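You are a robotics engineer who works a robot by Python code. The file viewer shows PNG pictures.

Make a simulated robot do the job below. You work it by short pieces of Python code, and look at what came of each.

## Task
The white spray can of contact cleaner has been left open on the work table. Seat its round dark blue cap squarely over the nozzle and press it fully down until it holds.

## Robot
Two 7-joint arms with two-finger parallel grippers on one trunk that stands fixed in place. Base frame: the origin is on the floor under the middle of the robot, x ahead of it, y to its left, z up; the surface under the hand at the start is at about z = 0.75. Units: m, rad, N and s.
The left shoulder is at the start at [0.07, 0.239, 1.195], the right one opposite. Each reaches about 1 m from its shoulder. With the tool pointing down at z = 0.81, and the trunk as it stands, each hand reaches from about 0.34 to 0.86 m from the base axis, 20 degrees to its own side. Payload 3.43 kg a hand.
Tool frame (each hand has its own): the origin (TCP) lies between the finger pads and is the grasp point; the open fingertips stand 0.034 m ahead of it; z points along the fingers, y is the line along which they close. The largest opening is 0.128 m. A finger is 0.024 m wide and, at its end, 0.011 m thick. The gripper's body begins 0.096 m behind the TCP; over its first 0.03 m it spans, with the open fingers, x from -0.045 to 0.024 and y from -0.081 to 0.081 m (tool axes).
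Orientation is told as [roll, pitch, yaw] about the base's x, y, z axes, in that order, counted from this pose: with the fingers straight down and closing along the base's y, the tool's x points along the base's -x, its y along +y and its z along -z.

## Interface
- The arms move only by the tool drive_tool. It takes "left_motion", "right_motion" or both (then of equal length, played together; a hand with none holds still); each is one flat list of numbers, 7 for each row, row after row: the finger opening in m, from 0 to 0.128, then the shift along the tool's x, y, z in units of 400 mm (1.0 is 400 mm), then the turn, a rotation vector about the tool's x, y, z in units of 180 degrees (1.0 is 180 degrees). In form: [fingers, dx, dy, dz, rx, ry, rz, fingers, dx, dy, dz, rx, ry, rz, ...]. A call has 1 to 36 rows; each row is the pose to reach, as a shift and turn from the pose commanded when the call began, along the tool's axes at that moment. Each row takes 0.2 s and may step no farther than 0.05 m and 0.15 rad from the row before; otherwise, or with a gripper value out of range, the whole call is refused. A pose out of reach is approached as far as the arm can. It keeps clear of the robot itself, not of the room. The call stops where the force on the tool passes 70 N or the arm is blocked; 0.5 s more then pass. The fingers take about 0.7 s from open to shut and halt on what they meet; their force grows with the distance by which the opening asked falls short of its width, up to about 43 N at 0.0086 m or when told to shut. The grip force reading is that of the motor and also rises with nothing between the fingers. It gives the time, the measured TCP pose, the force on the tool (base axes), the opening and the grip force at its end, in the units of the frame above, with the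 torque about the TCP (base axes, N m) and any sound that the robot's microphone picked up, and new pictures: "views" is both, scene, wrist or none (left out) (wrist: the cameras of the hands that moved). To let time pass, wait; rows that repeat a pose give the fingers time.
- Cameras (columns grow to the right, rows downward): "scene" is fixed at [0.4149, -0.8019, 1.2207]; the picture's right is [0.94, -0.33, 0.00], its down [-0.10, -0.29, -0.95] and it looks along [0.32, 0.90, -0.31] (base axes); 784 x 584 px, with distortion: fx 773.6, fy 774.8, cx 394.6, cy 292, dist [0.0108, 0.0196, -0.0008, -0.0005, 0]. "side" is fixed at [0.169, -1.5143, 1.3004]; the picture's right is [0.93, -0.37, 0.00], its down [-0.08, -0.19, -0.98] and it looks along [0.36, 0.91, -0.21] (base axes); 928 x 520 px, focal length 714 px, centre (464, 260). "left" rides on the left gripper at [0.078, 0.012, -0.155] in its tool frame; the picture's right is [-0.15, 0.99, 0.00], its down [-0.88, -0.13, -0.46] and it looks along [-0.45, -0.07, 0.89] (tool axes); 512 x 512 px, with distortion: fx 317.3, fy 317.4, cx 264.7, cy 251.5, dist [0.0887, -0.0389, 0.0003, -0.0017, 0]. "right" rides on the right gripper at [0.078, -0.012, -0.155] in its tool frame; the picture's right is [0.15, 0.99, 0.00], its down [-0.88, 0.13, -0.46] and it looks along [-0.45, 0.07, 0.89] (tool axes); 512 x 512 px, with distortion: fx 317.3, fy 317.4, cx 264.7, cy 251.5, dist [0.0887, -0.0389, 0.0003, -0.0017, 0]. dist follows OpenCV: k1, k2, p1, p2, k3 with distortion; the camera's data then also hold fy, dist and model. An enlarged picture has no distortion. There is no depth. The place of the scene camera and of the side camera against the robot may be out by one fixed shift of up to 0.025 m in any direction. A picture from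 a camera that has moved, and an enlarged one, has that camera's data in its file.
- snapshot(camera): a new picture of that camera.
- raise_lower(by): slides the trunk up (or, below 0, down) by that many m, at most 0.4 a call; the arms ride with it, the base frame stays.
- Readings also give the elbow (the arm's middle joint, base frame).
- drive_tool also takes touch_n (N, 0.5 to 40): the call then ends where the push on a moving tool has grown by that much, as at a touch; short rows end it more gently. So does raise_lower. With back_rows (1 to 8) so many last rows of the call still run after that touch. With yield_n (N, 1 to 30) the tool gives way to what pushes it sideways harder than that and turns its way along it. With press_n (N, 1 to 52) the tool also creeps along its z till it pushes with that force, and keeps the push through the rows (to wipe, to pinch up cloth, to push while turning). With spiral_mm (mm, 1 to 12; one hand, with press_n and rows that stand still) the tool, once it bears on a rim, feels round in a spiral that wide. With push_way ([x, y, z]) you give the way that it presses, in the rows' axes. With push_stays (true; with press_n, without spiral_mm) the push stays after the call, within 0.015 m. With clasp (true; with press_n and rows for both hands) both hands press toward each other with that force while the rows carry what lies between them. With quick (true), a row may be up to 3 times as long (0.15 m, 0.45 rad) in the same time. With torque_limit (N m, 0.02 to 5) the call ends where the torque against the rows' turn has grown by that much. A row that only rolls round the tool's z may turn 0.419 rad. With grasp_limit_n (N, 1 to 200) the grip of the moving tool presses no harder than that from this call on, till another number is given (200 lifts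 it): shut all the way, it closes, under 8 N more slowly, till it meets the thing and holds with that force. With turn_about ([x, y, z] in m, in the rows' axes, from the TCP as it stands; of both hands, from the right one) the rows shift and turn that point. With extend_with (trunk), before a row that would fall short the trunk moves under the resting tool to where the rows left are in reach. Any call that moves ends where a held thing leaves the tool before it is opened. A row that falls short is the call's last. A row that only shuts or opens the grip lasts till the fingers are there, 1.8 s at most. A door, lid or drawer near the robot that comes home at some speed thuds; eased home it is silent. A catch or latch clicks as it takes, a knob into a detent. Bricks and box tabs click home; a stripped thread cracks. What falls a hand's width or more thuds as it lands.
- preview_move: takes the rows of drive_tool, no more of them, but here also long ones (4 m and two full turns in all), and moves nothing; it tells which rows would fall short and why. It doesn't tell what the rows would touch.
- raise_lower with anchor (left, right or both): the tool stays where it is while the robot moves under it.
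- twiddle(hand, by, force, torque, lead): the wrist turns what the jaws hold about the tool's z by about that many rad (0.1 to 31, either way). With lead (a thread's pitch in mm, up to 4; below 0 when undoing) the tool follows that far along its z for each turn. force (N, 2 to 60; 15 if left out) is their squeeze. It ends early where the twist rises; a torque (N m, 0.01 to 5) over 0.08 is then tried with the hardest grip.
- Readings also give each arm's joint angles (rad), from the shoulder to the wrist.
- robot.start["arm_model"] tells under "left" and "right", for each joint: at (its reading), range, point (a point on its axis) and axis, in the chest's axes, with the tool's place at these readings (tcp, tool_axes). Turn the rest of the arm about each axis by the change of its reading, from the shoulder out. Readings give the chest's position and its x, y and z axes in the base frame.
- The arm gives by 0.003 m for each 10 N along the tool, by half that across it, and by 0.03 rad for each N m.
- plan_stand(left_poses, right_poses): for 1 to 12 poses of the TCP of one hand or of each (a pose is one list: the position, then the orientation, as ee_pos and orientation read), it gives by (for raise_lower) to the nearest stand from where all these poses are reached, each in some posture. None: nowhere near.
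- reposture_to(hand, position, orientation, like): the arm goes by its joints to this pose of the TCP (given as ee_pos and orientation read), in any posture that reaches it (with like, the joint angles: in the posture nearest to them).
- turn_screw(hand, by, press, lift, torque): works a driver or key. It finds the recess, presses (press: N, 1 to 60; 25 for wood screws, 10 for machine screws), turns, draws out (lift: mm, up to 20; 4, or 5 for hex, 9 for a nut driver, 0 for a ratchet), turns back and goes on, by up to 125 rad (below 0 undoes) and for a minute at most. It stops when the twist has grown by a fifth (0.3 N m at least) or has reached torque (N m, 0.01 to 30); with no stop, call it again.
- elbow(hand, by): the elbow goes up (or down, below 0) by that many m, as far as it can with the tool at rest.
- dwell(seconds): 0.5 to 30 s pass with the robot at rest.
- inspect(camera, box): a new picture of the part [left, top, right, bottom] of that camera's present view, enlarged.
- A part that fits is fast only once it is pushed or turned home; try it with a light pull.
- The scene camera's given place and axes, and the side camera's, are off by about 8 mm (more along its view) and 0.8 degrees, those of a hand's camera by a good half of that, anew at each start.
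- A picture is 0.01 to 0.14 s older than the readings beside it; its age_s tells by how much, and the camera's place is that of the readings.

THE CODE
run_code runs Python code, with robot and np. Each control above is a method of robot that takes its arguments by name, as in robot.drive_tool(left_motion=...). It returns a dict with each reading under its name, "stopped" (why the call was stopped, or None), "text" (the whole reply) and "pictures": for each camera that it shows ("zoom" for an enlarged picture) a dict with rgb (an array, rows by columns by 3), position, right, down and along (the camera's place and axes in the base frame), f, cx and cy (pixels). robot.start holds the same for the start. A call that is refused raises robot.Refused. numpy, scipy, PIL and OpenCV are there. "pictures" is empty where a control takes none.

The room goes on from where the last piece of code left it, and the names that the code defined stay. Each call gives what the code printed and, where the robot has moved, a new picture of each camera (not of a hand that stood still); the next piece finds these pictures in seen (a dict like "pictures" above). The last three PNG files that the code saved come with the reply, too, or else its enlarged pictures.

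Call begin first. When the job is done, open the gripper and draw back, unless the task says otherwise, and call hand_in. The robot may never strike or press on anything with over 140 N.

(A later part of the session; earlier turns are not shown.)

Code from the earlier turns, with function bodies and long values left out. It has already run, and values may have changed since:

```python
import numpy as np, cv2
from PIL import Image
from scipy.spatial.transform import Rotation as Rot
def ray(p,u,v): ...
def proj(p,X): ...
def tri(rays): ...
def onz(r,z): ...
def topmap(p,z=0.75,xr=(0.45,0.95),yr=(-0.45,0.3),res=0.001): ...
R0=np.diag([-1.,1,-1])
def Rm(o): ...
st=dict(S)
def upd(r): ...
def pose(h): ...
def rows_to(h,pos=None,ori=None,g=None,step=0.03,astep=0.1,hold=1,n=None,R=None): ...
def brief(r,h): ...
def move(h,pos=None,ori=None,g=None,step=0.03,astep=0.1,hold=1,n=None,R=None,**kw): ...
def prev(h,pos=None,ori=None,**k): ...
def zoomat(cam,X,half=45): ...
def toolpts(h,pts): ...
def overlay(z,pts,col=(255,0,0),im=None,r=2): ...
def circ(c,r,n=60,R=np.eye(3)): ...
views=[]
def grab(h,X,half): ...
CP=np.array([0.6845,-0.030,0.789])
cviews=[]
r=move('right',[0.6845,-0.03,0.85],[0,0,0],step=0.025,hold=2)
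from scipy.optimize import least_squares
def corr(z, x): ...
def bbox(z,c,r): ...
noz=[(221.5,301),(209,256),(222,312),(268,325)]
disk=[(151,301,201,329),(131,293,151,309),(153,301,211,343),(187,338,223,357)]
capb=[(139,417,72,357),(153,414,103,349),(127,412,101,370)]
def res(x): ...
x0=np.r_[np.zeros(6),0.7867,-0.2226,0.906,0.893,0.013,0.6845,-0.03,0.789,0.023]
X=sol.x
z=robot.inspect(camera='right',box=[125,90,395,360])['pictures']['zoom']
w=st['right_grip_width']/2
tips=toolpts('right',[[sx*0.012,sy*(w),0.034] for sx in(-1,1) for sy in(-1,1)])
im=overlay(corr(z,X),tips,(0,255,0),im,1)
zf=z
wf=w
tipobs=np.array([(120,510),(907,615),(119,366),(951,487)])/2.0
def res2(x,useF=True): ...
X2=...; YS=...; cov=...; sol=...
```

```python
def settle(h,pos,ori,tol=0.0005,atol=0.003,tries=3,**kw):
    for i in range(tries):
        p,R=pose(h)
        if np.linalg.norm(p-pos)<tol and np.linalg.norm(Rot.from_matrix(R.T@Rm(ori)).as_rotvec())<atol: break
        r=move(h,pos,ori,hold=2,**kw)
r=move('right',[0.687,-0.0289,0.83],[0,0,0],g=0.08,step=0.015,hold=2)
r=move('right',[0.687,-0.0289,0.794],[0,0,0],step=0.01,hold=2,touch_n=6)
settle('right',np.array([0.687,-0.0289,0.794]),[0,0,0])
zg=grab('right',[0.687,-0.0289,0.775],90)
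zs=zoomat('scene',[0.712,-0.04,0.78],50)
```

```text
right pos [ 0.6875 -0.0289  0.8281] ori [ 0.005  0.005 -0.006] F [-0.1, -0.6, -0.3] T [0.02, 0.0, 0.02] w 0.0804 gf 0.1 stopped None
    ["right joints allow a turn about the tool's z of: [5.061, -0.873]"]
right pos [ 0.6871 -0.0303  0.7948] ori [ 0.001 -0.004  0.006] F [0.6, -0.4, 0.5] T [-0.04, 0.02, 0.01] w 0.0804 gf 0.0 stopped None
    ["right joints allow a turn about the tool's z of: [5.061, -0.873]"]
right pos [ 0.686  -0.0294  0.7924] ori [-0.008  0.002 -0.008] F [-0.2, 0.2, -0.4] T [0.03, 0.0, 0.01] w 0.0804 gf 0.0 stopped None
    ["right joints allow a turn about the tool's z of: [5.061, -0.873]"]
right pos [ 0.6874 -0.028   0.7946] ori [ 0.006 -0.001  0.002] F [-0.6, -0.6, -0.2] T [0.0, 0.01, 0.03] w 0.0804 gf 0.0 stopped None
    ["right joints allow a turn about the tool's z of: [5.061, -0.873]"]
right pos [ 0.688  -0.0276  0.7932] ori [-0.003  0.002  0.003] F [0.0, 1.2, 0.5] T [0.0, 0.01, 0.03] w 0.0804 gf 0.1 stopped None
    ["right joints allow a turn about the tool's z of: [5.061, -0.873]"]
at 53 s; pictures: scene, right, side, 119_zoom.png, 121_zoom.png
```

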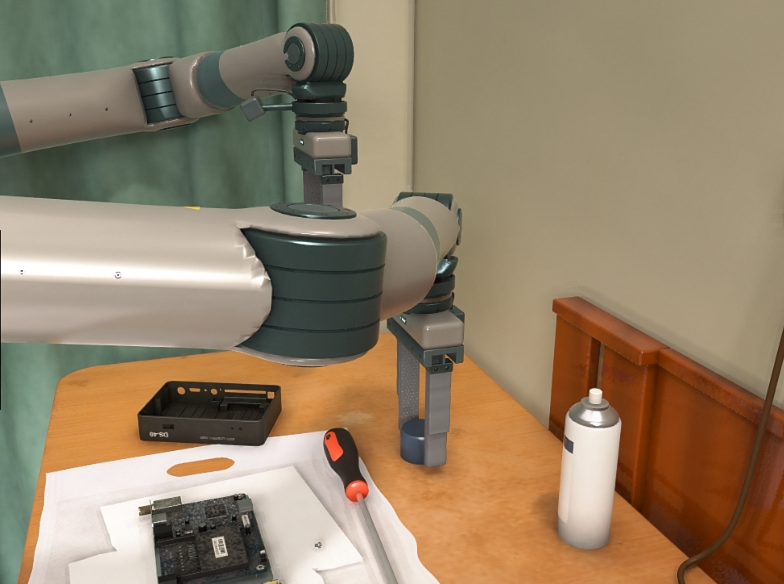

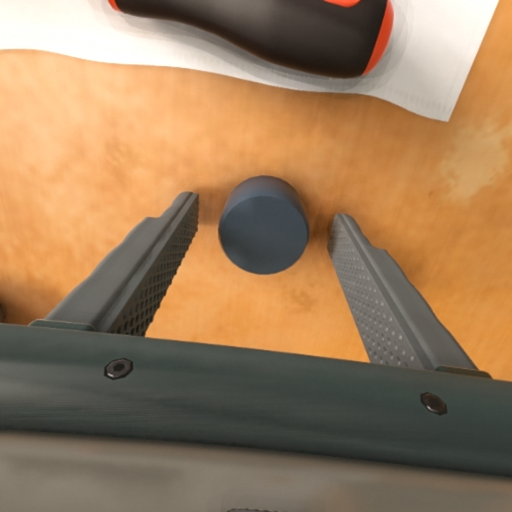

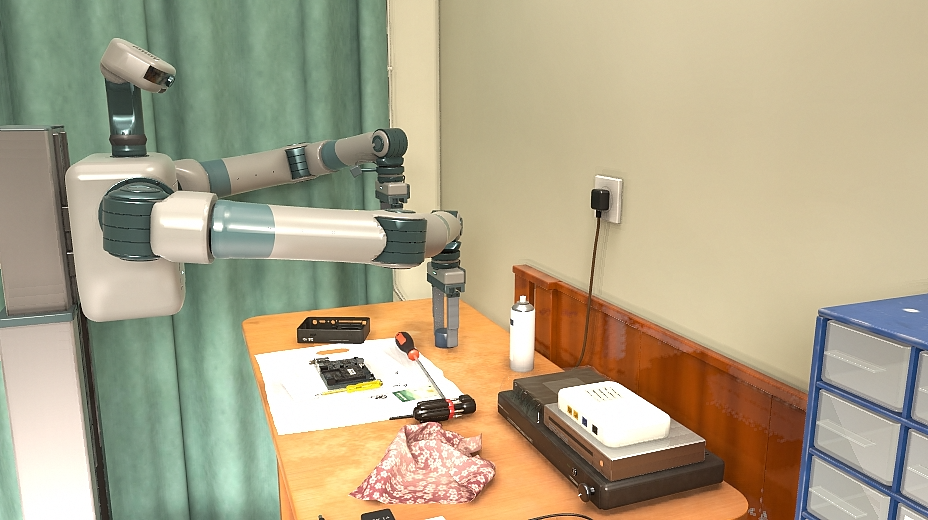

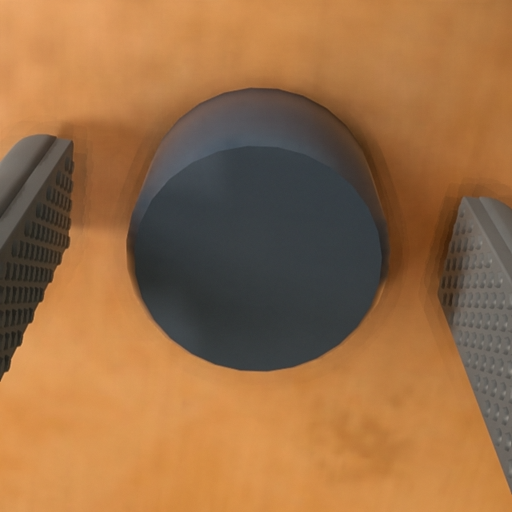

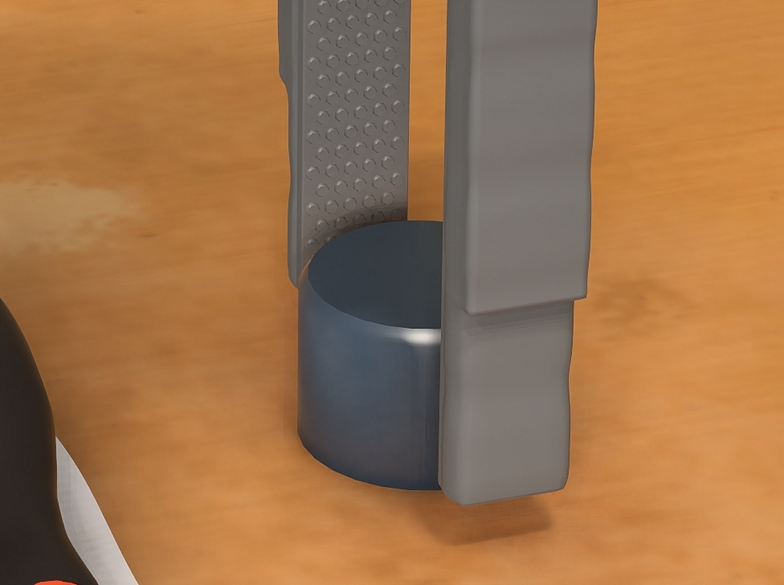

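```python
r=move('right',g=0.0,hold=2,grasp_limit_n=30)
pg=pose('right')[0].copy(); og=list(st['right_orientation']); print(pg,og)
zg2=grab('right',[0.687,-0.0289,0.775],90)
r=move('right',pg+[0,0,0.05],og,step=0.015,hold=2)
zg3=grab('right',pg+[0,0,0.03],90)
zs=zoomat('scene',[0.712,-0.04,0.83],50)
```

```text
right pos [ 0.6878 -0.0281  0.793 ] ori [-0.003  0.006  0.005] F [1.1, -1.1, 1.0] T [0.05, 0.02, -0.01] w 0.0503 gf 25.3 stopped None
    ["right joints allow a turn about the tool's z of: [5.061, -0.873]"]
[ 0.6878 -0.0281  0.793 ] [-0.003, 0.006, 0.005]
right pos [ 0.6878 -0.0298  0.8449] ori [-0.003  0.006  0.005] F [-0.2, -0.1, 0.0] T [-0.03, 0.03, -0.01] w 0.0503 gf 25.5 stopped None
    ["right joints allow a turn about the tool's z of: [5.061, -0.873]"]
at 56 s; pictures: scene, right, side, 125_zoom.png, 128_zoom.png, 130_zoom.png
```

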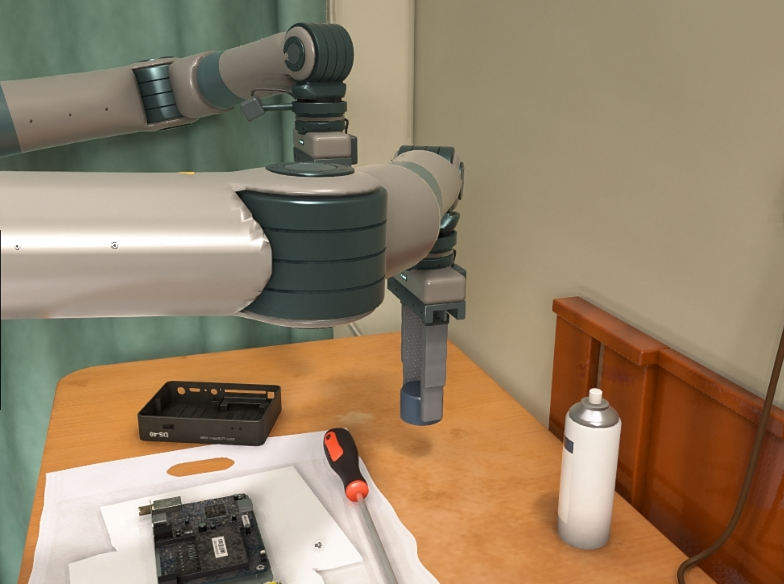

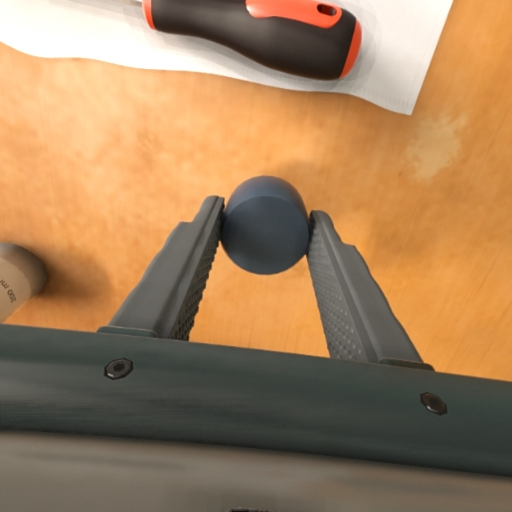

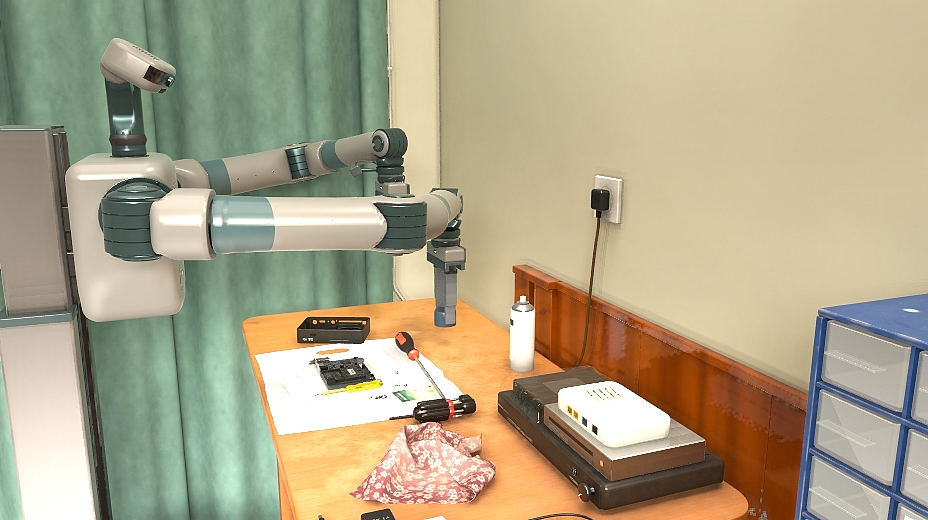

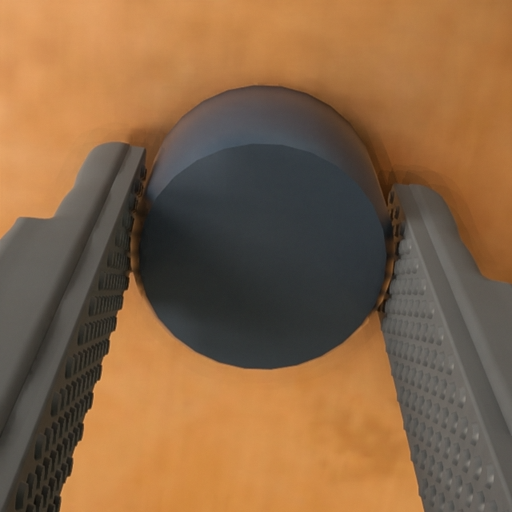

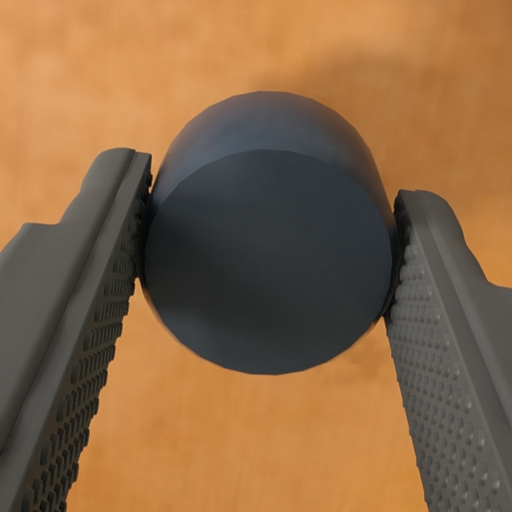

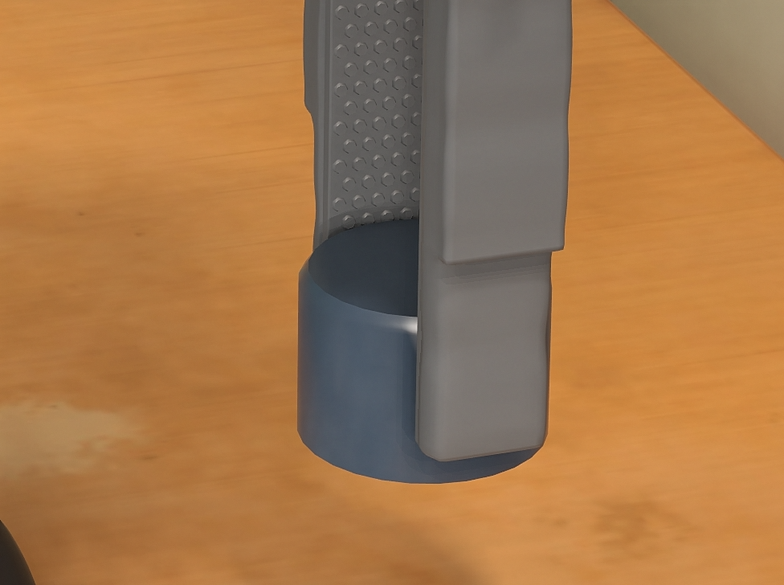

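```python
def cq(z,x=X2):
    q=corr(z,x); dyaw=x[-1]
    p,R=z['tool']; dR=R@Rot.from_rotvec([0,0,dyaw]).as_matrix()@R.T
    q['position']=p+dR@(q['position']-p)
    for k in('right','down','along'): q[k]=dR@q[k]
    return q
def fitcap(z,b):
    p,R=z['tool']; q=cq(z)
    def f(c):
        uv=proj(q,circ(p+R@c,X2[14],120,R)); return np.array([uv[:,0].min(),uv[:,0].max(),uv[:,1].min(),uv[:,1].max()])-b
    s=least_squares(f,[0,0,0.009],x_scale=0.001); return s.x,s.fun
print(fitcap(zg3,np.array([146,392,149,373.])))
p,R=zg3['tool']
im=overlay(cq(zg3),circ(p+R@np.array([0.0006,-0.0005,0.0095]),X2[14],60,R),(0,255,0),r=1)
im=overlay(cq(zg3),circ(p+R@np.array([0.0006,-0.0005,0.0455]),0.025,60,R),(255,0,0),im,r=1)
Image.fromarray(im).resize((1024,1024)).save('o.png')
r=move('right',[0.69,-0.06,0.99],og,step=0.03,hold=0)
r=move('right',[0.7858,-0.2307,0.99],og,step=0.025,hold=2); print(r['right_elbow'])
```

```text
(array([0.00021881, 0.002942  , 0.00939209]), array([ 0.09875531, -0.09901184, -0.10206628,  0.11543919]))
right pos [ 0.6907 -0.0619  0.9912] ori [-0.003  0.006  0.005] F [-0.4, -0.1, -1.1] T [0.0, -0.02, -0.02] w 0.0503 gf 26.1 stopped None
    ["right joints allow a turn about the tool's z of: [5.236, -0.873]"]
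right pos [ 0.7826 -0.2284  0.9903] ori [-0.003 -0.001  0.003] F [1.1, 0.6, 0.0] T [-0.01, 0.0, 0.03] w 0.0503 gf 26.0 stopped None
    ["right joints allow a turn about the tool's z of: [5.585, -0.349]"]
[0.4754, -0.3685, 1.17]
at 60 s; pictures: scene, right, side, o.png
```

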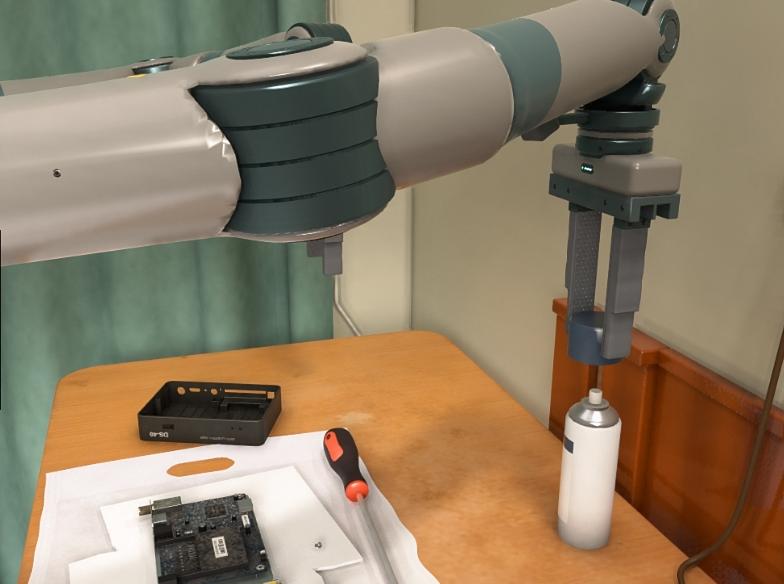

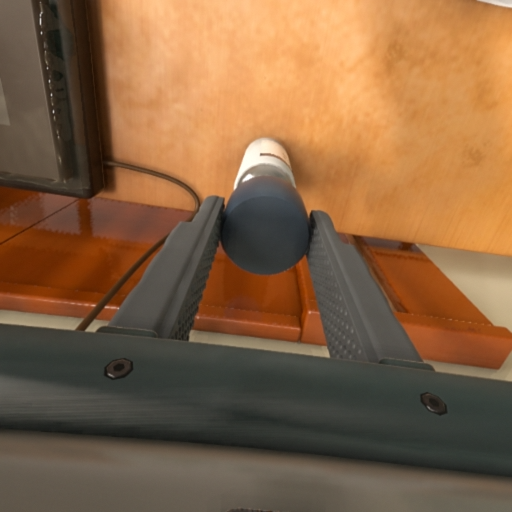

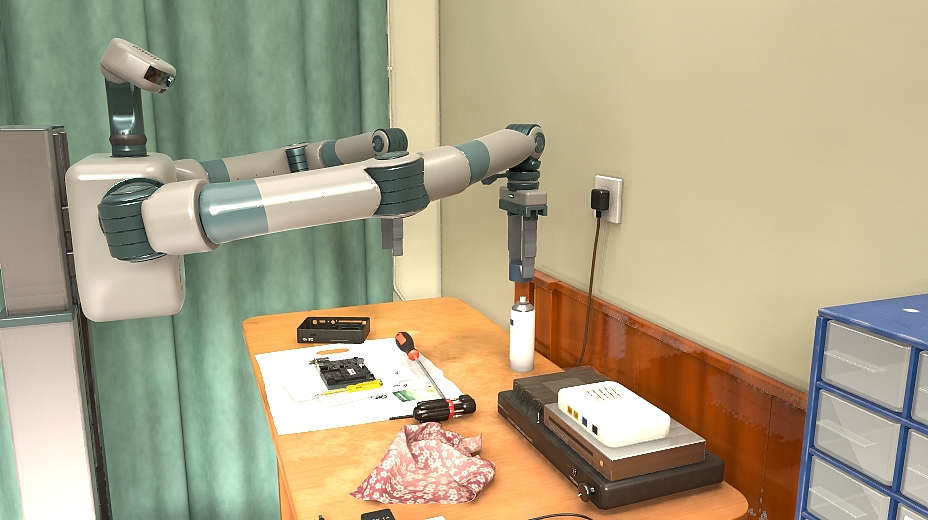

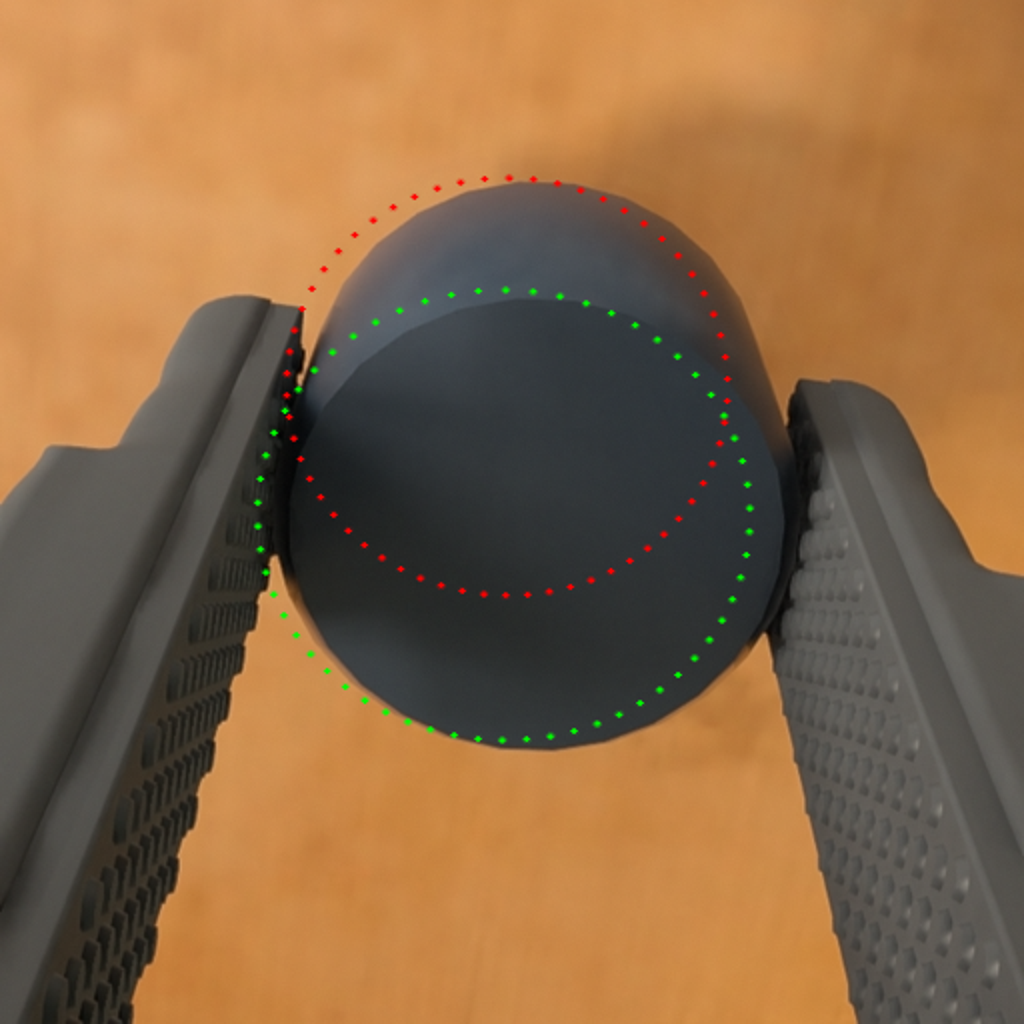

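```python
for z in views+cviews+[zf,zg,zg2,zg3]:
    p,R=z['tool']
    print(np.round(R.T@(z['position']-p),4),np.round(R.T@z['right'],4),np.round(R.T@z['along'],4))
for i in range(3):
    s=robot.snapshot(camera='right'); print(s['text'], s['pictures']['right']['position'])
r=upd(robot.dwell(seconds=0.5)); brief(r,'right')
s=robot.snapshot(camera='right'); print(s['pictures']['right']['position'])
```

```text
[ 0.0789 -0.0101 -0.1565] [ 0.1449  0.9895 -0.0021] [-0.4485  0.0675  0.8912]
[ 0.0796 -0.0116 -0.1567] [0.145  0.9894 0.0012] [-0.4501  0.0649  0.8906]
[ 0.078  -0.0112 -0.1555] [ 0.1444  0.9895 -0.0002] [-0.4506  0.0659  0.8903]
[ 0.0793 -0.0121 -0.1553] [ 0.1454  0.9894 -0.0008] [-0.4521  0.0672  0.8894]
[ 0.0785 -0.0124 -0.1533] [0.1452 0.9894 0.0017] [-0.4513  0.0647  0.8901]
[ 0.0781 -0.0115 -0.155 ] [ 0.1481  0.989  -0.0016] [-0.4503  0.0687  0.8903]
[ 0.0771 -0.0117 -0.1537] [ 0.1487  0.9888 -0.0022] [-0.4487  0.0695  0.891 ]
[ 0.0771 -0.0117 -0.1537] [ 0.1487  0.9888 -0.0022] [-0.4487  0.0695  0.891 ]
[ 0.0785 -0.012  -0.1571] [0.1459 0.9892 0.0006] [-0.4514  0.066   0.8899]
[ 0.0793 -0.0113 -0.157 ] [ 0.1442  0.9895 -0.    ] [-0.4522  0.0659  0.8895]
[ 0.0781 -0.0077 -0.1558] [0.1433 0.9896 0.0002] [-0.4519  0.0653  0.8897]
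taken [ 0.704  -0.24    1.1459]
taken [ 0.704  -0.24    1.1459]
taken [ 0.704  -0.24    1.1459]
right pos [ 0.7826 -0.2284  0.9902] ori [-0.003  0.001  0.003] F [0.6, 0.1, -0.8] T [0.01, 0.01, 0.03] w 0.0503 gf 25.7 stopped None
[ 0.7041 -0.24    1.1458]
at 61 s; pictures: scene, side
```

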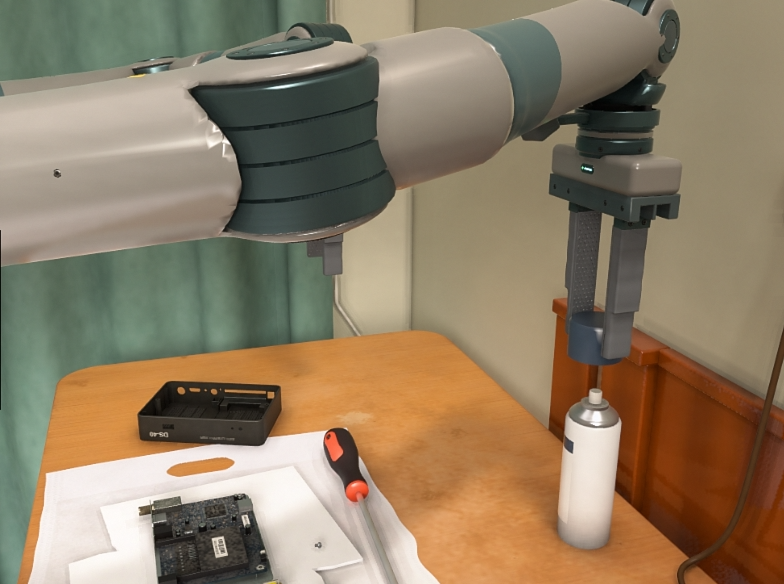

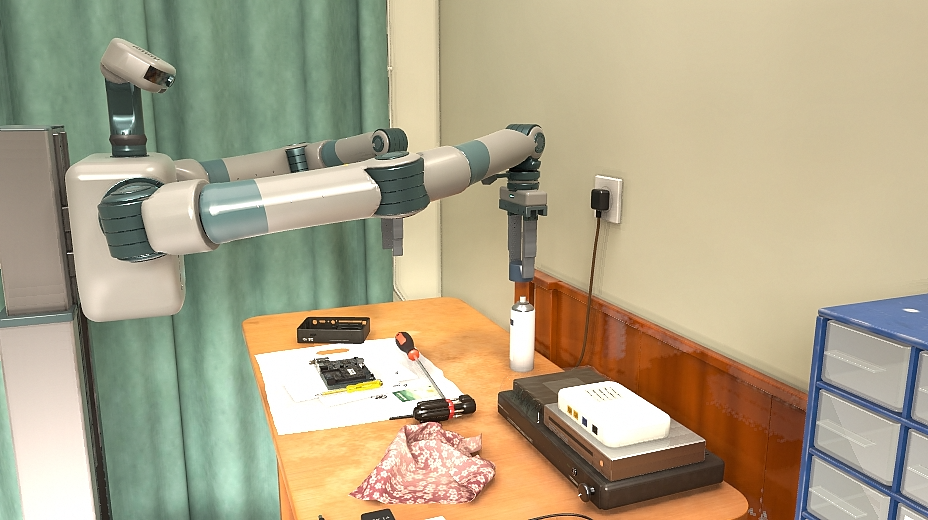

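```python
allz=views+cviews+[zg,zg2,zg3]
rt=np.mean([z['tool'][1].T@z['right'] for z in allz],0); al=np.mean([z['tool'][1].T@z['along'] for z in allz],0)
print(rt,al)
cpos=np.array([0.078,-0.012,-0.155])
# nominal mount: right has no z part, along lies in the vertical plane through the TCP
hh=np.array([0.1452,0.9894,0]);hh/=np.linalg.norm(hh)
al=al-hh*(al@hh); al/=np.linalg.norm(al); dn=np.cross(al,hh); Mt=np.stack([hh,dn,al],1); print(Mt.T)
def camtool(z):
    Mb=np.stack([z['right'],z['down'],z['along']],1); R=Mb@Mt.T
    U,_,V=np.linalg.svd(R); R=U@V
    return np.array(z['position'])-R@cpos,R
def eul(R): return Rot.from_matrix(R@R0.T).as_euler('xyz')
for z in allz+[zf]:
    z['toolr']=z.get('toolr',z['tool']); z['tool']=camtool(z); print(np.round(z['tool'][0],4),np.round(eul(z['tool'][1]),4))
cviews=cviews[:3]+[zg]; capb=capb[:3]+[(133,382,146,369)]
for YS in (1e-5,0.02):
    sol=least_squares(res2,X2,x_scale=0.001); X2=sol.x
    print(np.round(X2,4)); print(np.round(sol.fun,1),sol.cost)
    cq.__defaults__=(X2,)
    print('cap in tool',fitcap(zg3,np.array([146,392,149,373.]))[0],fitcap(zg2,np.array([140,386,143,367.]))[0])
```

```text
[ 0.14551329  0.98934088 -0.00031065] [-0.45070024  0.06657983  0.89019876]
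[[ 0.14520033  0.98940228  0.        ]
 [-0.88075709  0.12925604 -0.45558733]
 [-0.45075914  0.06615143  0.89019109]]
[ 0.6963 -0.2224  1.0196] [-0.0003  0.0005 -0.0003]
[ 0.7863 -0.22    0.9762] [-0.0033  0.0008  0.0008]
[ 0.7549 -0.1899  0.9774] [-0.0039  0.0023 -0.7018]
[ 0.7551 -0.1885  0.9758] [ 0.0001  0.0045 -1.5697]
[ 0.6852 -0.0564  0.8697] [-0.0076 -0.0017 -1.567 ]
[ 0.6598 -0.0476  0.869 ] [-0.0015 -0.0017 -0.7522]
[ 0.6846 -0.0289  0.8501] [ 0.0019 -0.0049  0.0095]
[ 0.6876 -0.0277  0.7954] [-0.0035  0.0013  0.0038]
[ 0.6868 -0.0274  0.7951] [-0.0028  0.0045  0.004 ]
[ 0.6879 -0.0256  0.8458] [-0.003   0.0049  0.0031]
[ 0.6846 -0.0289  0.8501] [ 0.0019 -0.0049  0.0095]
[-0.0052  0.0047  0.0074  0.0175 -0.0041  0.0079  0.7863 -0.2302  0.9072  0.8953  0.013   0.6865 -0.0286  0.7858  0.0232  0.0011  0.0118  0.    ]
[-0.8  0.3 -0.5 -0.8 -0.4 -0.   0.5  0.9  0.7  1.2  1.1  1.1 -0.7 -1.6 -0.6 -0.5 -1.2 -1.4  0.2  0.4  0.4  0.3  0.7  0.5 -0.6 -0.3 -1.2 -1.3 -0.2
  0.1  1.2  1.6 -0.  -0.4 -0.5  0.   0.6 -1.  -0.4 -0.1  0.7  0.1  1.   0.2  0.1  1.3 -0.1 -1.5 -1.   0.9  1.5  2.2 -0.5  1.   0.8 -0.2  0. ] 21.078367257770143
cap in tool [0.00123558 0.00030106 0.00895132] [0.00125607 0.00024376 0.00896901]
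[-0.0054  0.0017  0.0071  0.0065 -0.0027 -0.0005  0.7859 -0.2305  0.9075  0.8956  0.013   0.6871 -0.0288  0.7845  0.0234  0.0012  0.0118  0.0221]
[ 0.4  0.4  0.3  0.  -0.2  0.1 -0.2  0.5 -0.3  0.2  0.6  0.7 -0.4 -1.1 -0.7 -0.5 -0.7 -1.   0.4  0.1  0.3  0.1  0.5  0.2 -0.8 -0.3 -1.2 -1.1 -0.4
 -0.2  0.5  1.  -0.8 -1.1  0.   0.5  1.3 -0.4 -0.2 -0.1  0.7 -0.5  0.8  0.7  0.7  0.4  0.2 -0.5 -1.1  0.3  1.4  0.8 -0.3 -0.1  1.  -0.2  1.1] 12.102061475883634
cap in tool [ 0.00073625 -0.00020781  0.00995983] [ 0.0007576  -0.00026507  0.00997852]
at 61 s; pictures: none, as the robot has not moved
```

```python
def sync(h='right'):
    s=robot.snapshot(camera=h)['pictures'][h]
    p,R=camtool(s); st[h+'_ee_pos']=list(p); st[h+'_orientation']=list(eul(R))
    print('   cam-derived',np.round(p,4),np.round(eul(R),4)); return p,R
def grab(h,X,half):
    z=zoomat(h,X,half); z['tool']=camtool(z); return z
OG=[-0.003,0.0045,0.004]; TX,TY=0.787,-0.2304
sync()
r=move('right',[TX,TY,0.975],OG,step=0.008,hold=3); sync()
r=move('right',[TX,TY,0.960],OG,step=0.005,hold=3,touch_n=3); sync()
za=grab('right',[0.786,-0.2304,0.90],75)
zb=robot.inspect(camera='scene',box=[530,320,660,450])['pictures']['zoom']
zc2=robot.inspect(camera='side',box=[478,262,568,330])['pictures']['zoom']
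```

```text
cam-derived [ 0.7819 -0.2282  0.9907] [-0.0038  0.0006  0.0048]
right pos [ 0.7886 -0.2312  0.9727] ori [-0.003 -0.001  0.003] F [0.1, 0.2, 0.2] T [0.01, -0.02, 0.02] w 0.0503 gf 26.1 stopped None
    ["right joints allow a turn about the tool's z of: [5.585, -0.349]"]
   cam-derived [ 0.7881 -0.2295  0.9723] [-0.0034  0.0003  0.0046]
right pos [ 0.7866 -0.2327  0.9612] ori [0.    0.012 0.003] F [0.3, 0.5, -1.0] T [-0.02, 0.02, -0.03] w 0.0503 gf 25.7 stopped None
    ["right joints allow a turn about the tool's z of: [5.585, -0.349]"]
   cam-derived [ 0.787  -0.2316  0.9613] [-0.0018  0.0095  0.0042]
at 63 s; pictures: scene, right, side, 147_zoom.png, 148_zoom.png, 149_zoom.png
```

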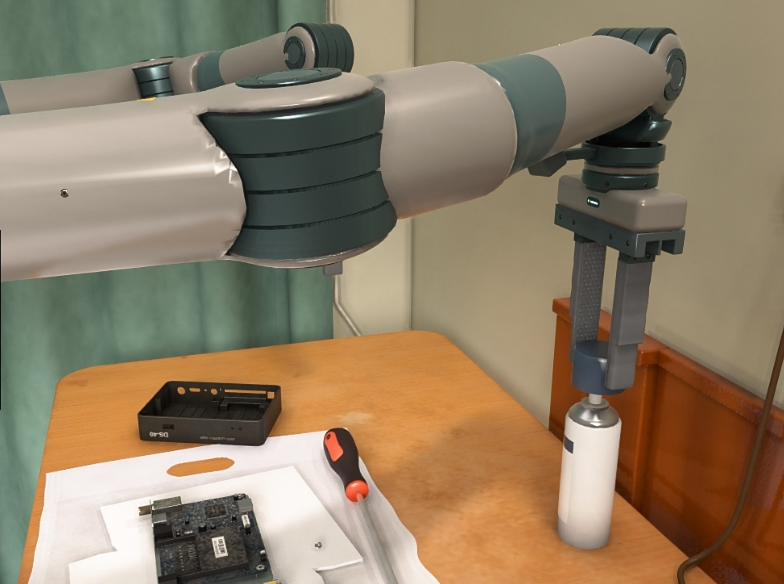

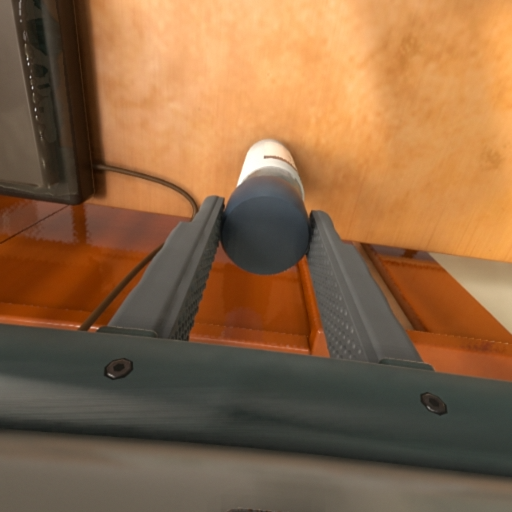

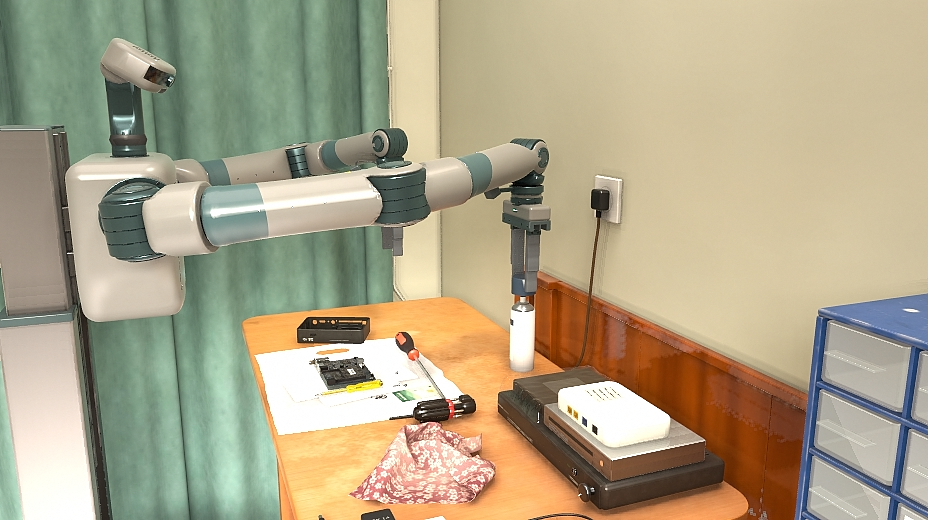

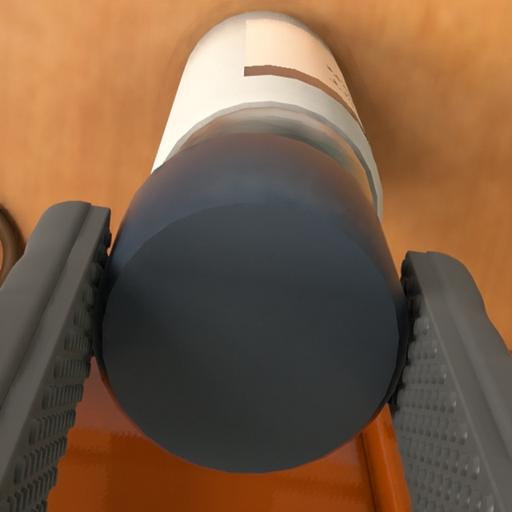

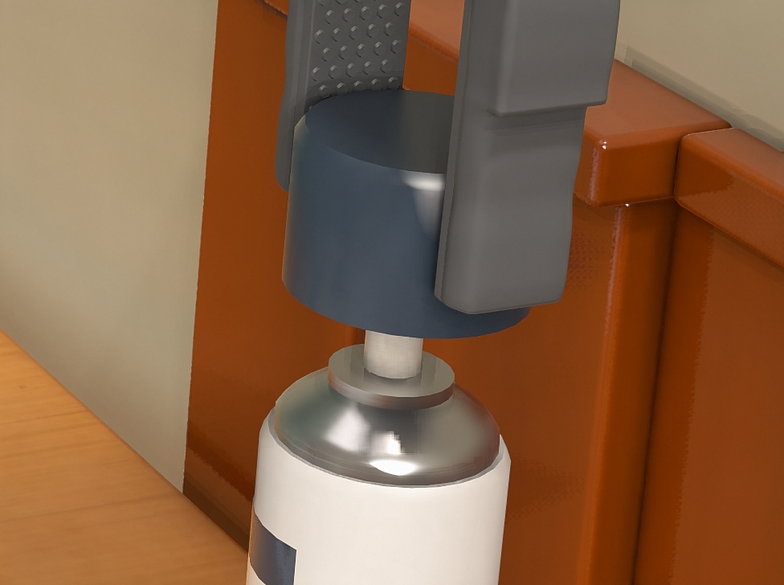

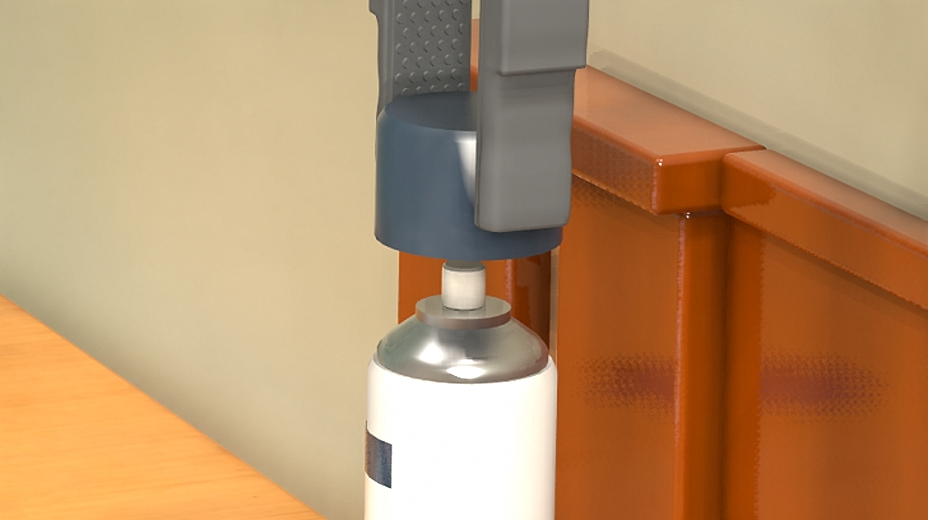

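```python
C=X2[6:8]
# can shoulder ring from earlier views
ring=[(99,361,110,341),(75,356,66,341),(103,360,126,356),(127,385,132,372)]
def fr(v):
    return np.concatenate([bbox(cq(z),[C[0],C[1],v[0]],v[1])-b for z,b in zip(views,ring)])
s=least_squares(fr,[0.88,0.024],x_scale=0.001); print(s.x,np.round(s.fun,1)); ZR,RR=s.x
def show(za,name='o.png'):
    q=cq(za); p,R=za['tool']
    im=overlay(q,circ([C[0],C[1],ZR],RR,90),(255,0,0),r=1)
    im=overlay(q,circ([C[0],C[1],0.75],0.0252,90),(255,0,255),im,r=1)
    im=overlay(q,circ(p+R@np.array([0.0008,-0.0002,0.01]),X2[14],90,R),(0,255,0),im,r=1)
    im=overlay(q,circ(p+R@np.array([0.0008,-0.0002,0.045]),0.025,90,R),(0,255,255),im,r=1)
    Image.fromarray(im).resize((1024,1024),Image.BICUBIC).save(name)
    print('cap rim centre - can axis (mm)',np.round(((p+R@np.array([0.0008,-0.0002,0.045]))[:2]-C)*1000,2),'rim z',(p+R@np.array([0,0,0.045]))[2])
show(za)
```

```text
[0.88247098 0.02362377] [ 0.7  0.3  1.  -1.9 -0.9  0.7 -0.2  0.9 -1.9 -1.  -3.3 -2.1 -0.6  2.6  5.2 -0.4]
cap rim centre - can axis (mm) [-0.11 -1.44] rim z 0.9163471635926183
at 63 s; pictures: o.png
```

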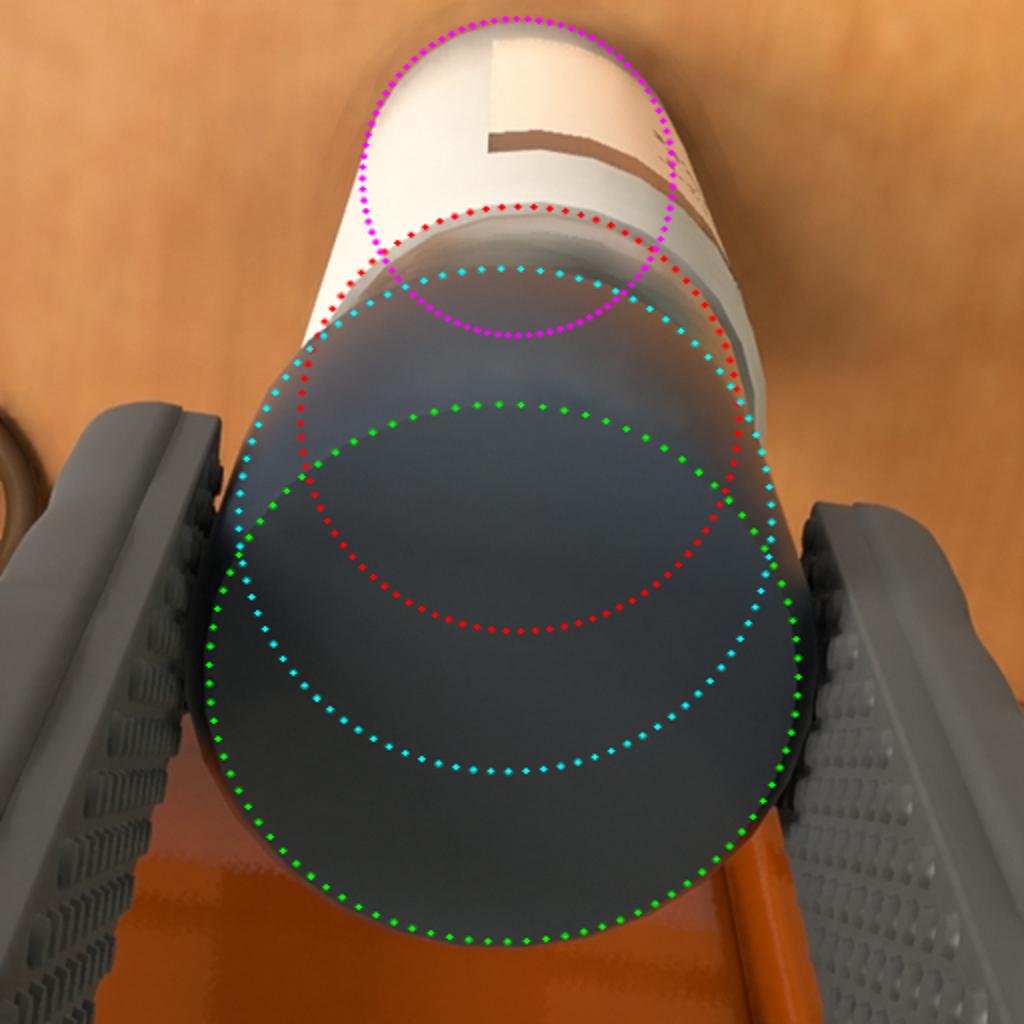

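```python
def rel(h,d,drot=(0,0,0),**kw):
    p,R=pose(h); return move(h,p+np.array(d),R=Rot.from_rotvec(drot).as_matrix()@R,**kw)
def look():
    global za,zb,zc2
    sync()
    za=grab('right',[0.786,-0.2304,0.89],75); show(za)
    zb=robot.inspect(camera='scene',box=[535,345,655,465])['pictures']['zoom']
    zc2=robot.inspect(camera='side',box=[478,268,568,336])['pictures']['zoom']
    Image.fromarray(zb['rgb']).save('b.png'); Image.fromarray(zc2['rgb']).save('c.png')
r=rel('right',[-0.0003,0.0022,0],(0,-0.004,0),hold=3); sync()
r=rel('right',[0,0,-0.022],step=0.003,hold=3,touch_n=2.5)
look()
```

```text
right pos [ 0.7885 -0.2298  0.9611] ori [-0.002  0.012  0.003] F [-0.1, 0.1, 0.1] T [0.01, -0.01, -0.04] w 0.0503 gf 25.4 stopped None
    ["right joints allow a turn about the tool's z of: [5.585, -0.349]"]
   cam-derived [ 0.787  -0.2281  0.961 ] [-0.0007  0.0103  0.0052]
right pos [ 0.7874 -0.2291  0.9383] ori [0.    0.012 0.003] F [0.9, 0.0, 1.7] T [-0.05, 0.0, -0.02] w 0.0503 gf 25.3 stopped None
    ["right joints allow a turn about the tool's z of: [5.585, -0.349]"]
   cam-derived [ 0.7856 -0.2286  0.9406] [-0.0015  0.0105  0.0041]
cap rim centre - can axis (mm) [-1.5   1.59] rim z 0.8955748561973581
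at 67 s; pictures: scene, right, side, o.png, b.png, c.png
```

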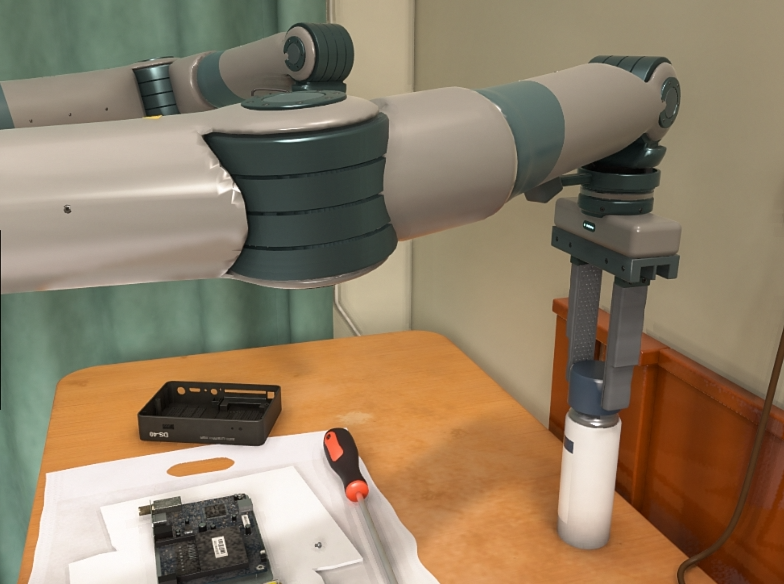

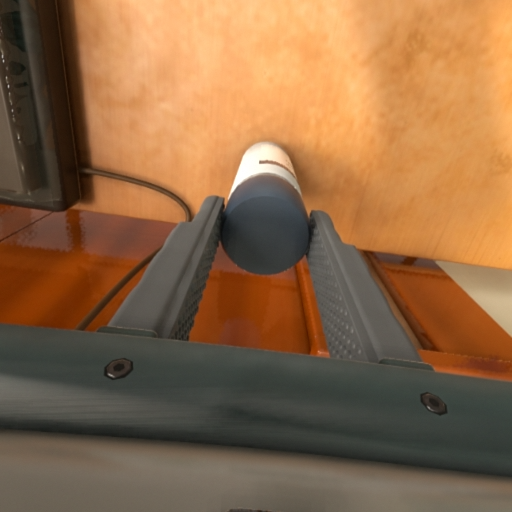

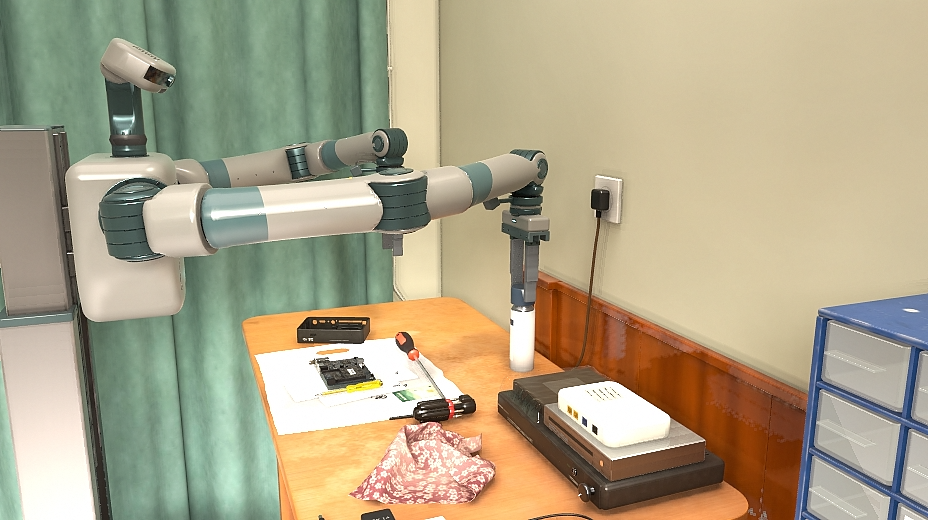

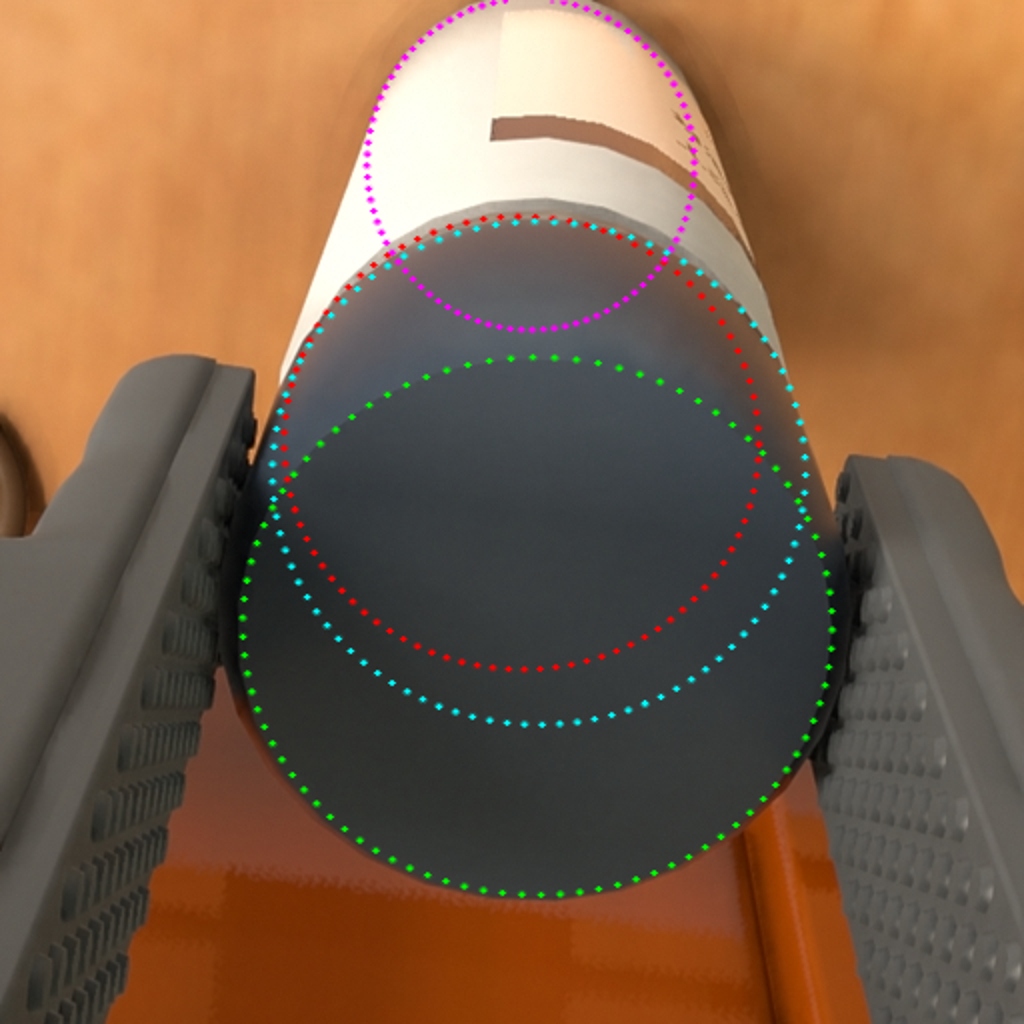

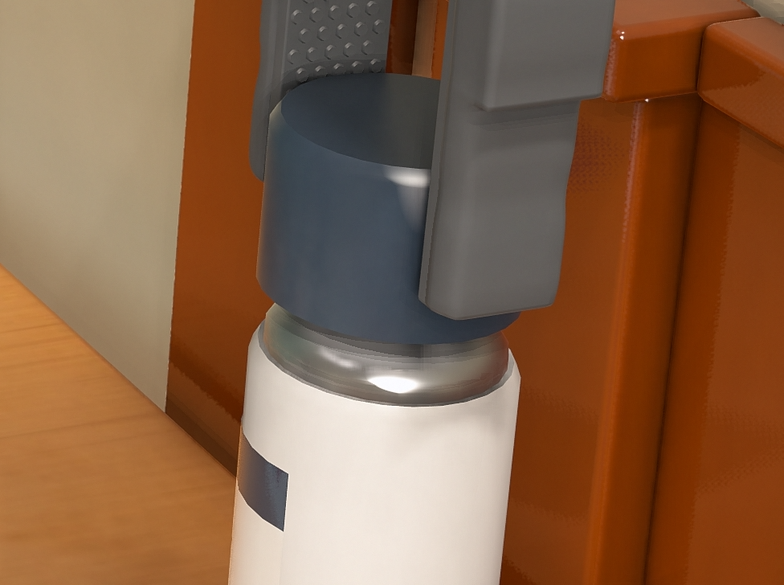

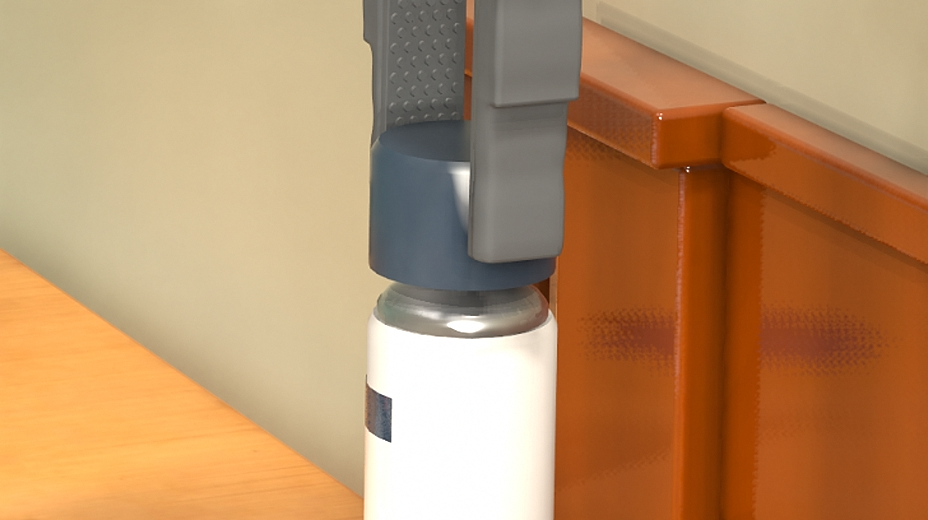

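```python
r=rel('right',[0.0004,0,-0.018],step=0.0015,hold=2,touch_n=4)
look()
```

```text
right pos [ 0.7883 -0.2302  0.9251] ori [-0.002  0.009  0.   ] F [0.5, 0.3, 0.1] T [0.01, -0.03, 0.01] w 0.0503 gf 25.6 stopped stopped in row 13 (right hand): the force on the tool changed by as much as was asked; the commanded pose now lies on the row's line, as far along as the tool got
    ["right joints allow a turn about the tool's z of: [5.585, -0.349]", "stopped in row 13 (right hand): the force on the tool changed by as much as was asked; the commanded pose now lies on the row's line, as far along as the tool got"]
   cam-derived [ 0.7869 -0.2275  0.9257] [-0.0023  0.0081  0.0051]
cap rim centre - can axis (mm) [-0.13  2.72] rim z 0.88074999491931
at 70 s; pictures: scene, right, side, o.png, b.png, c.png
```

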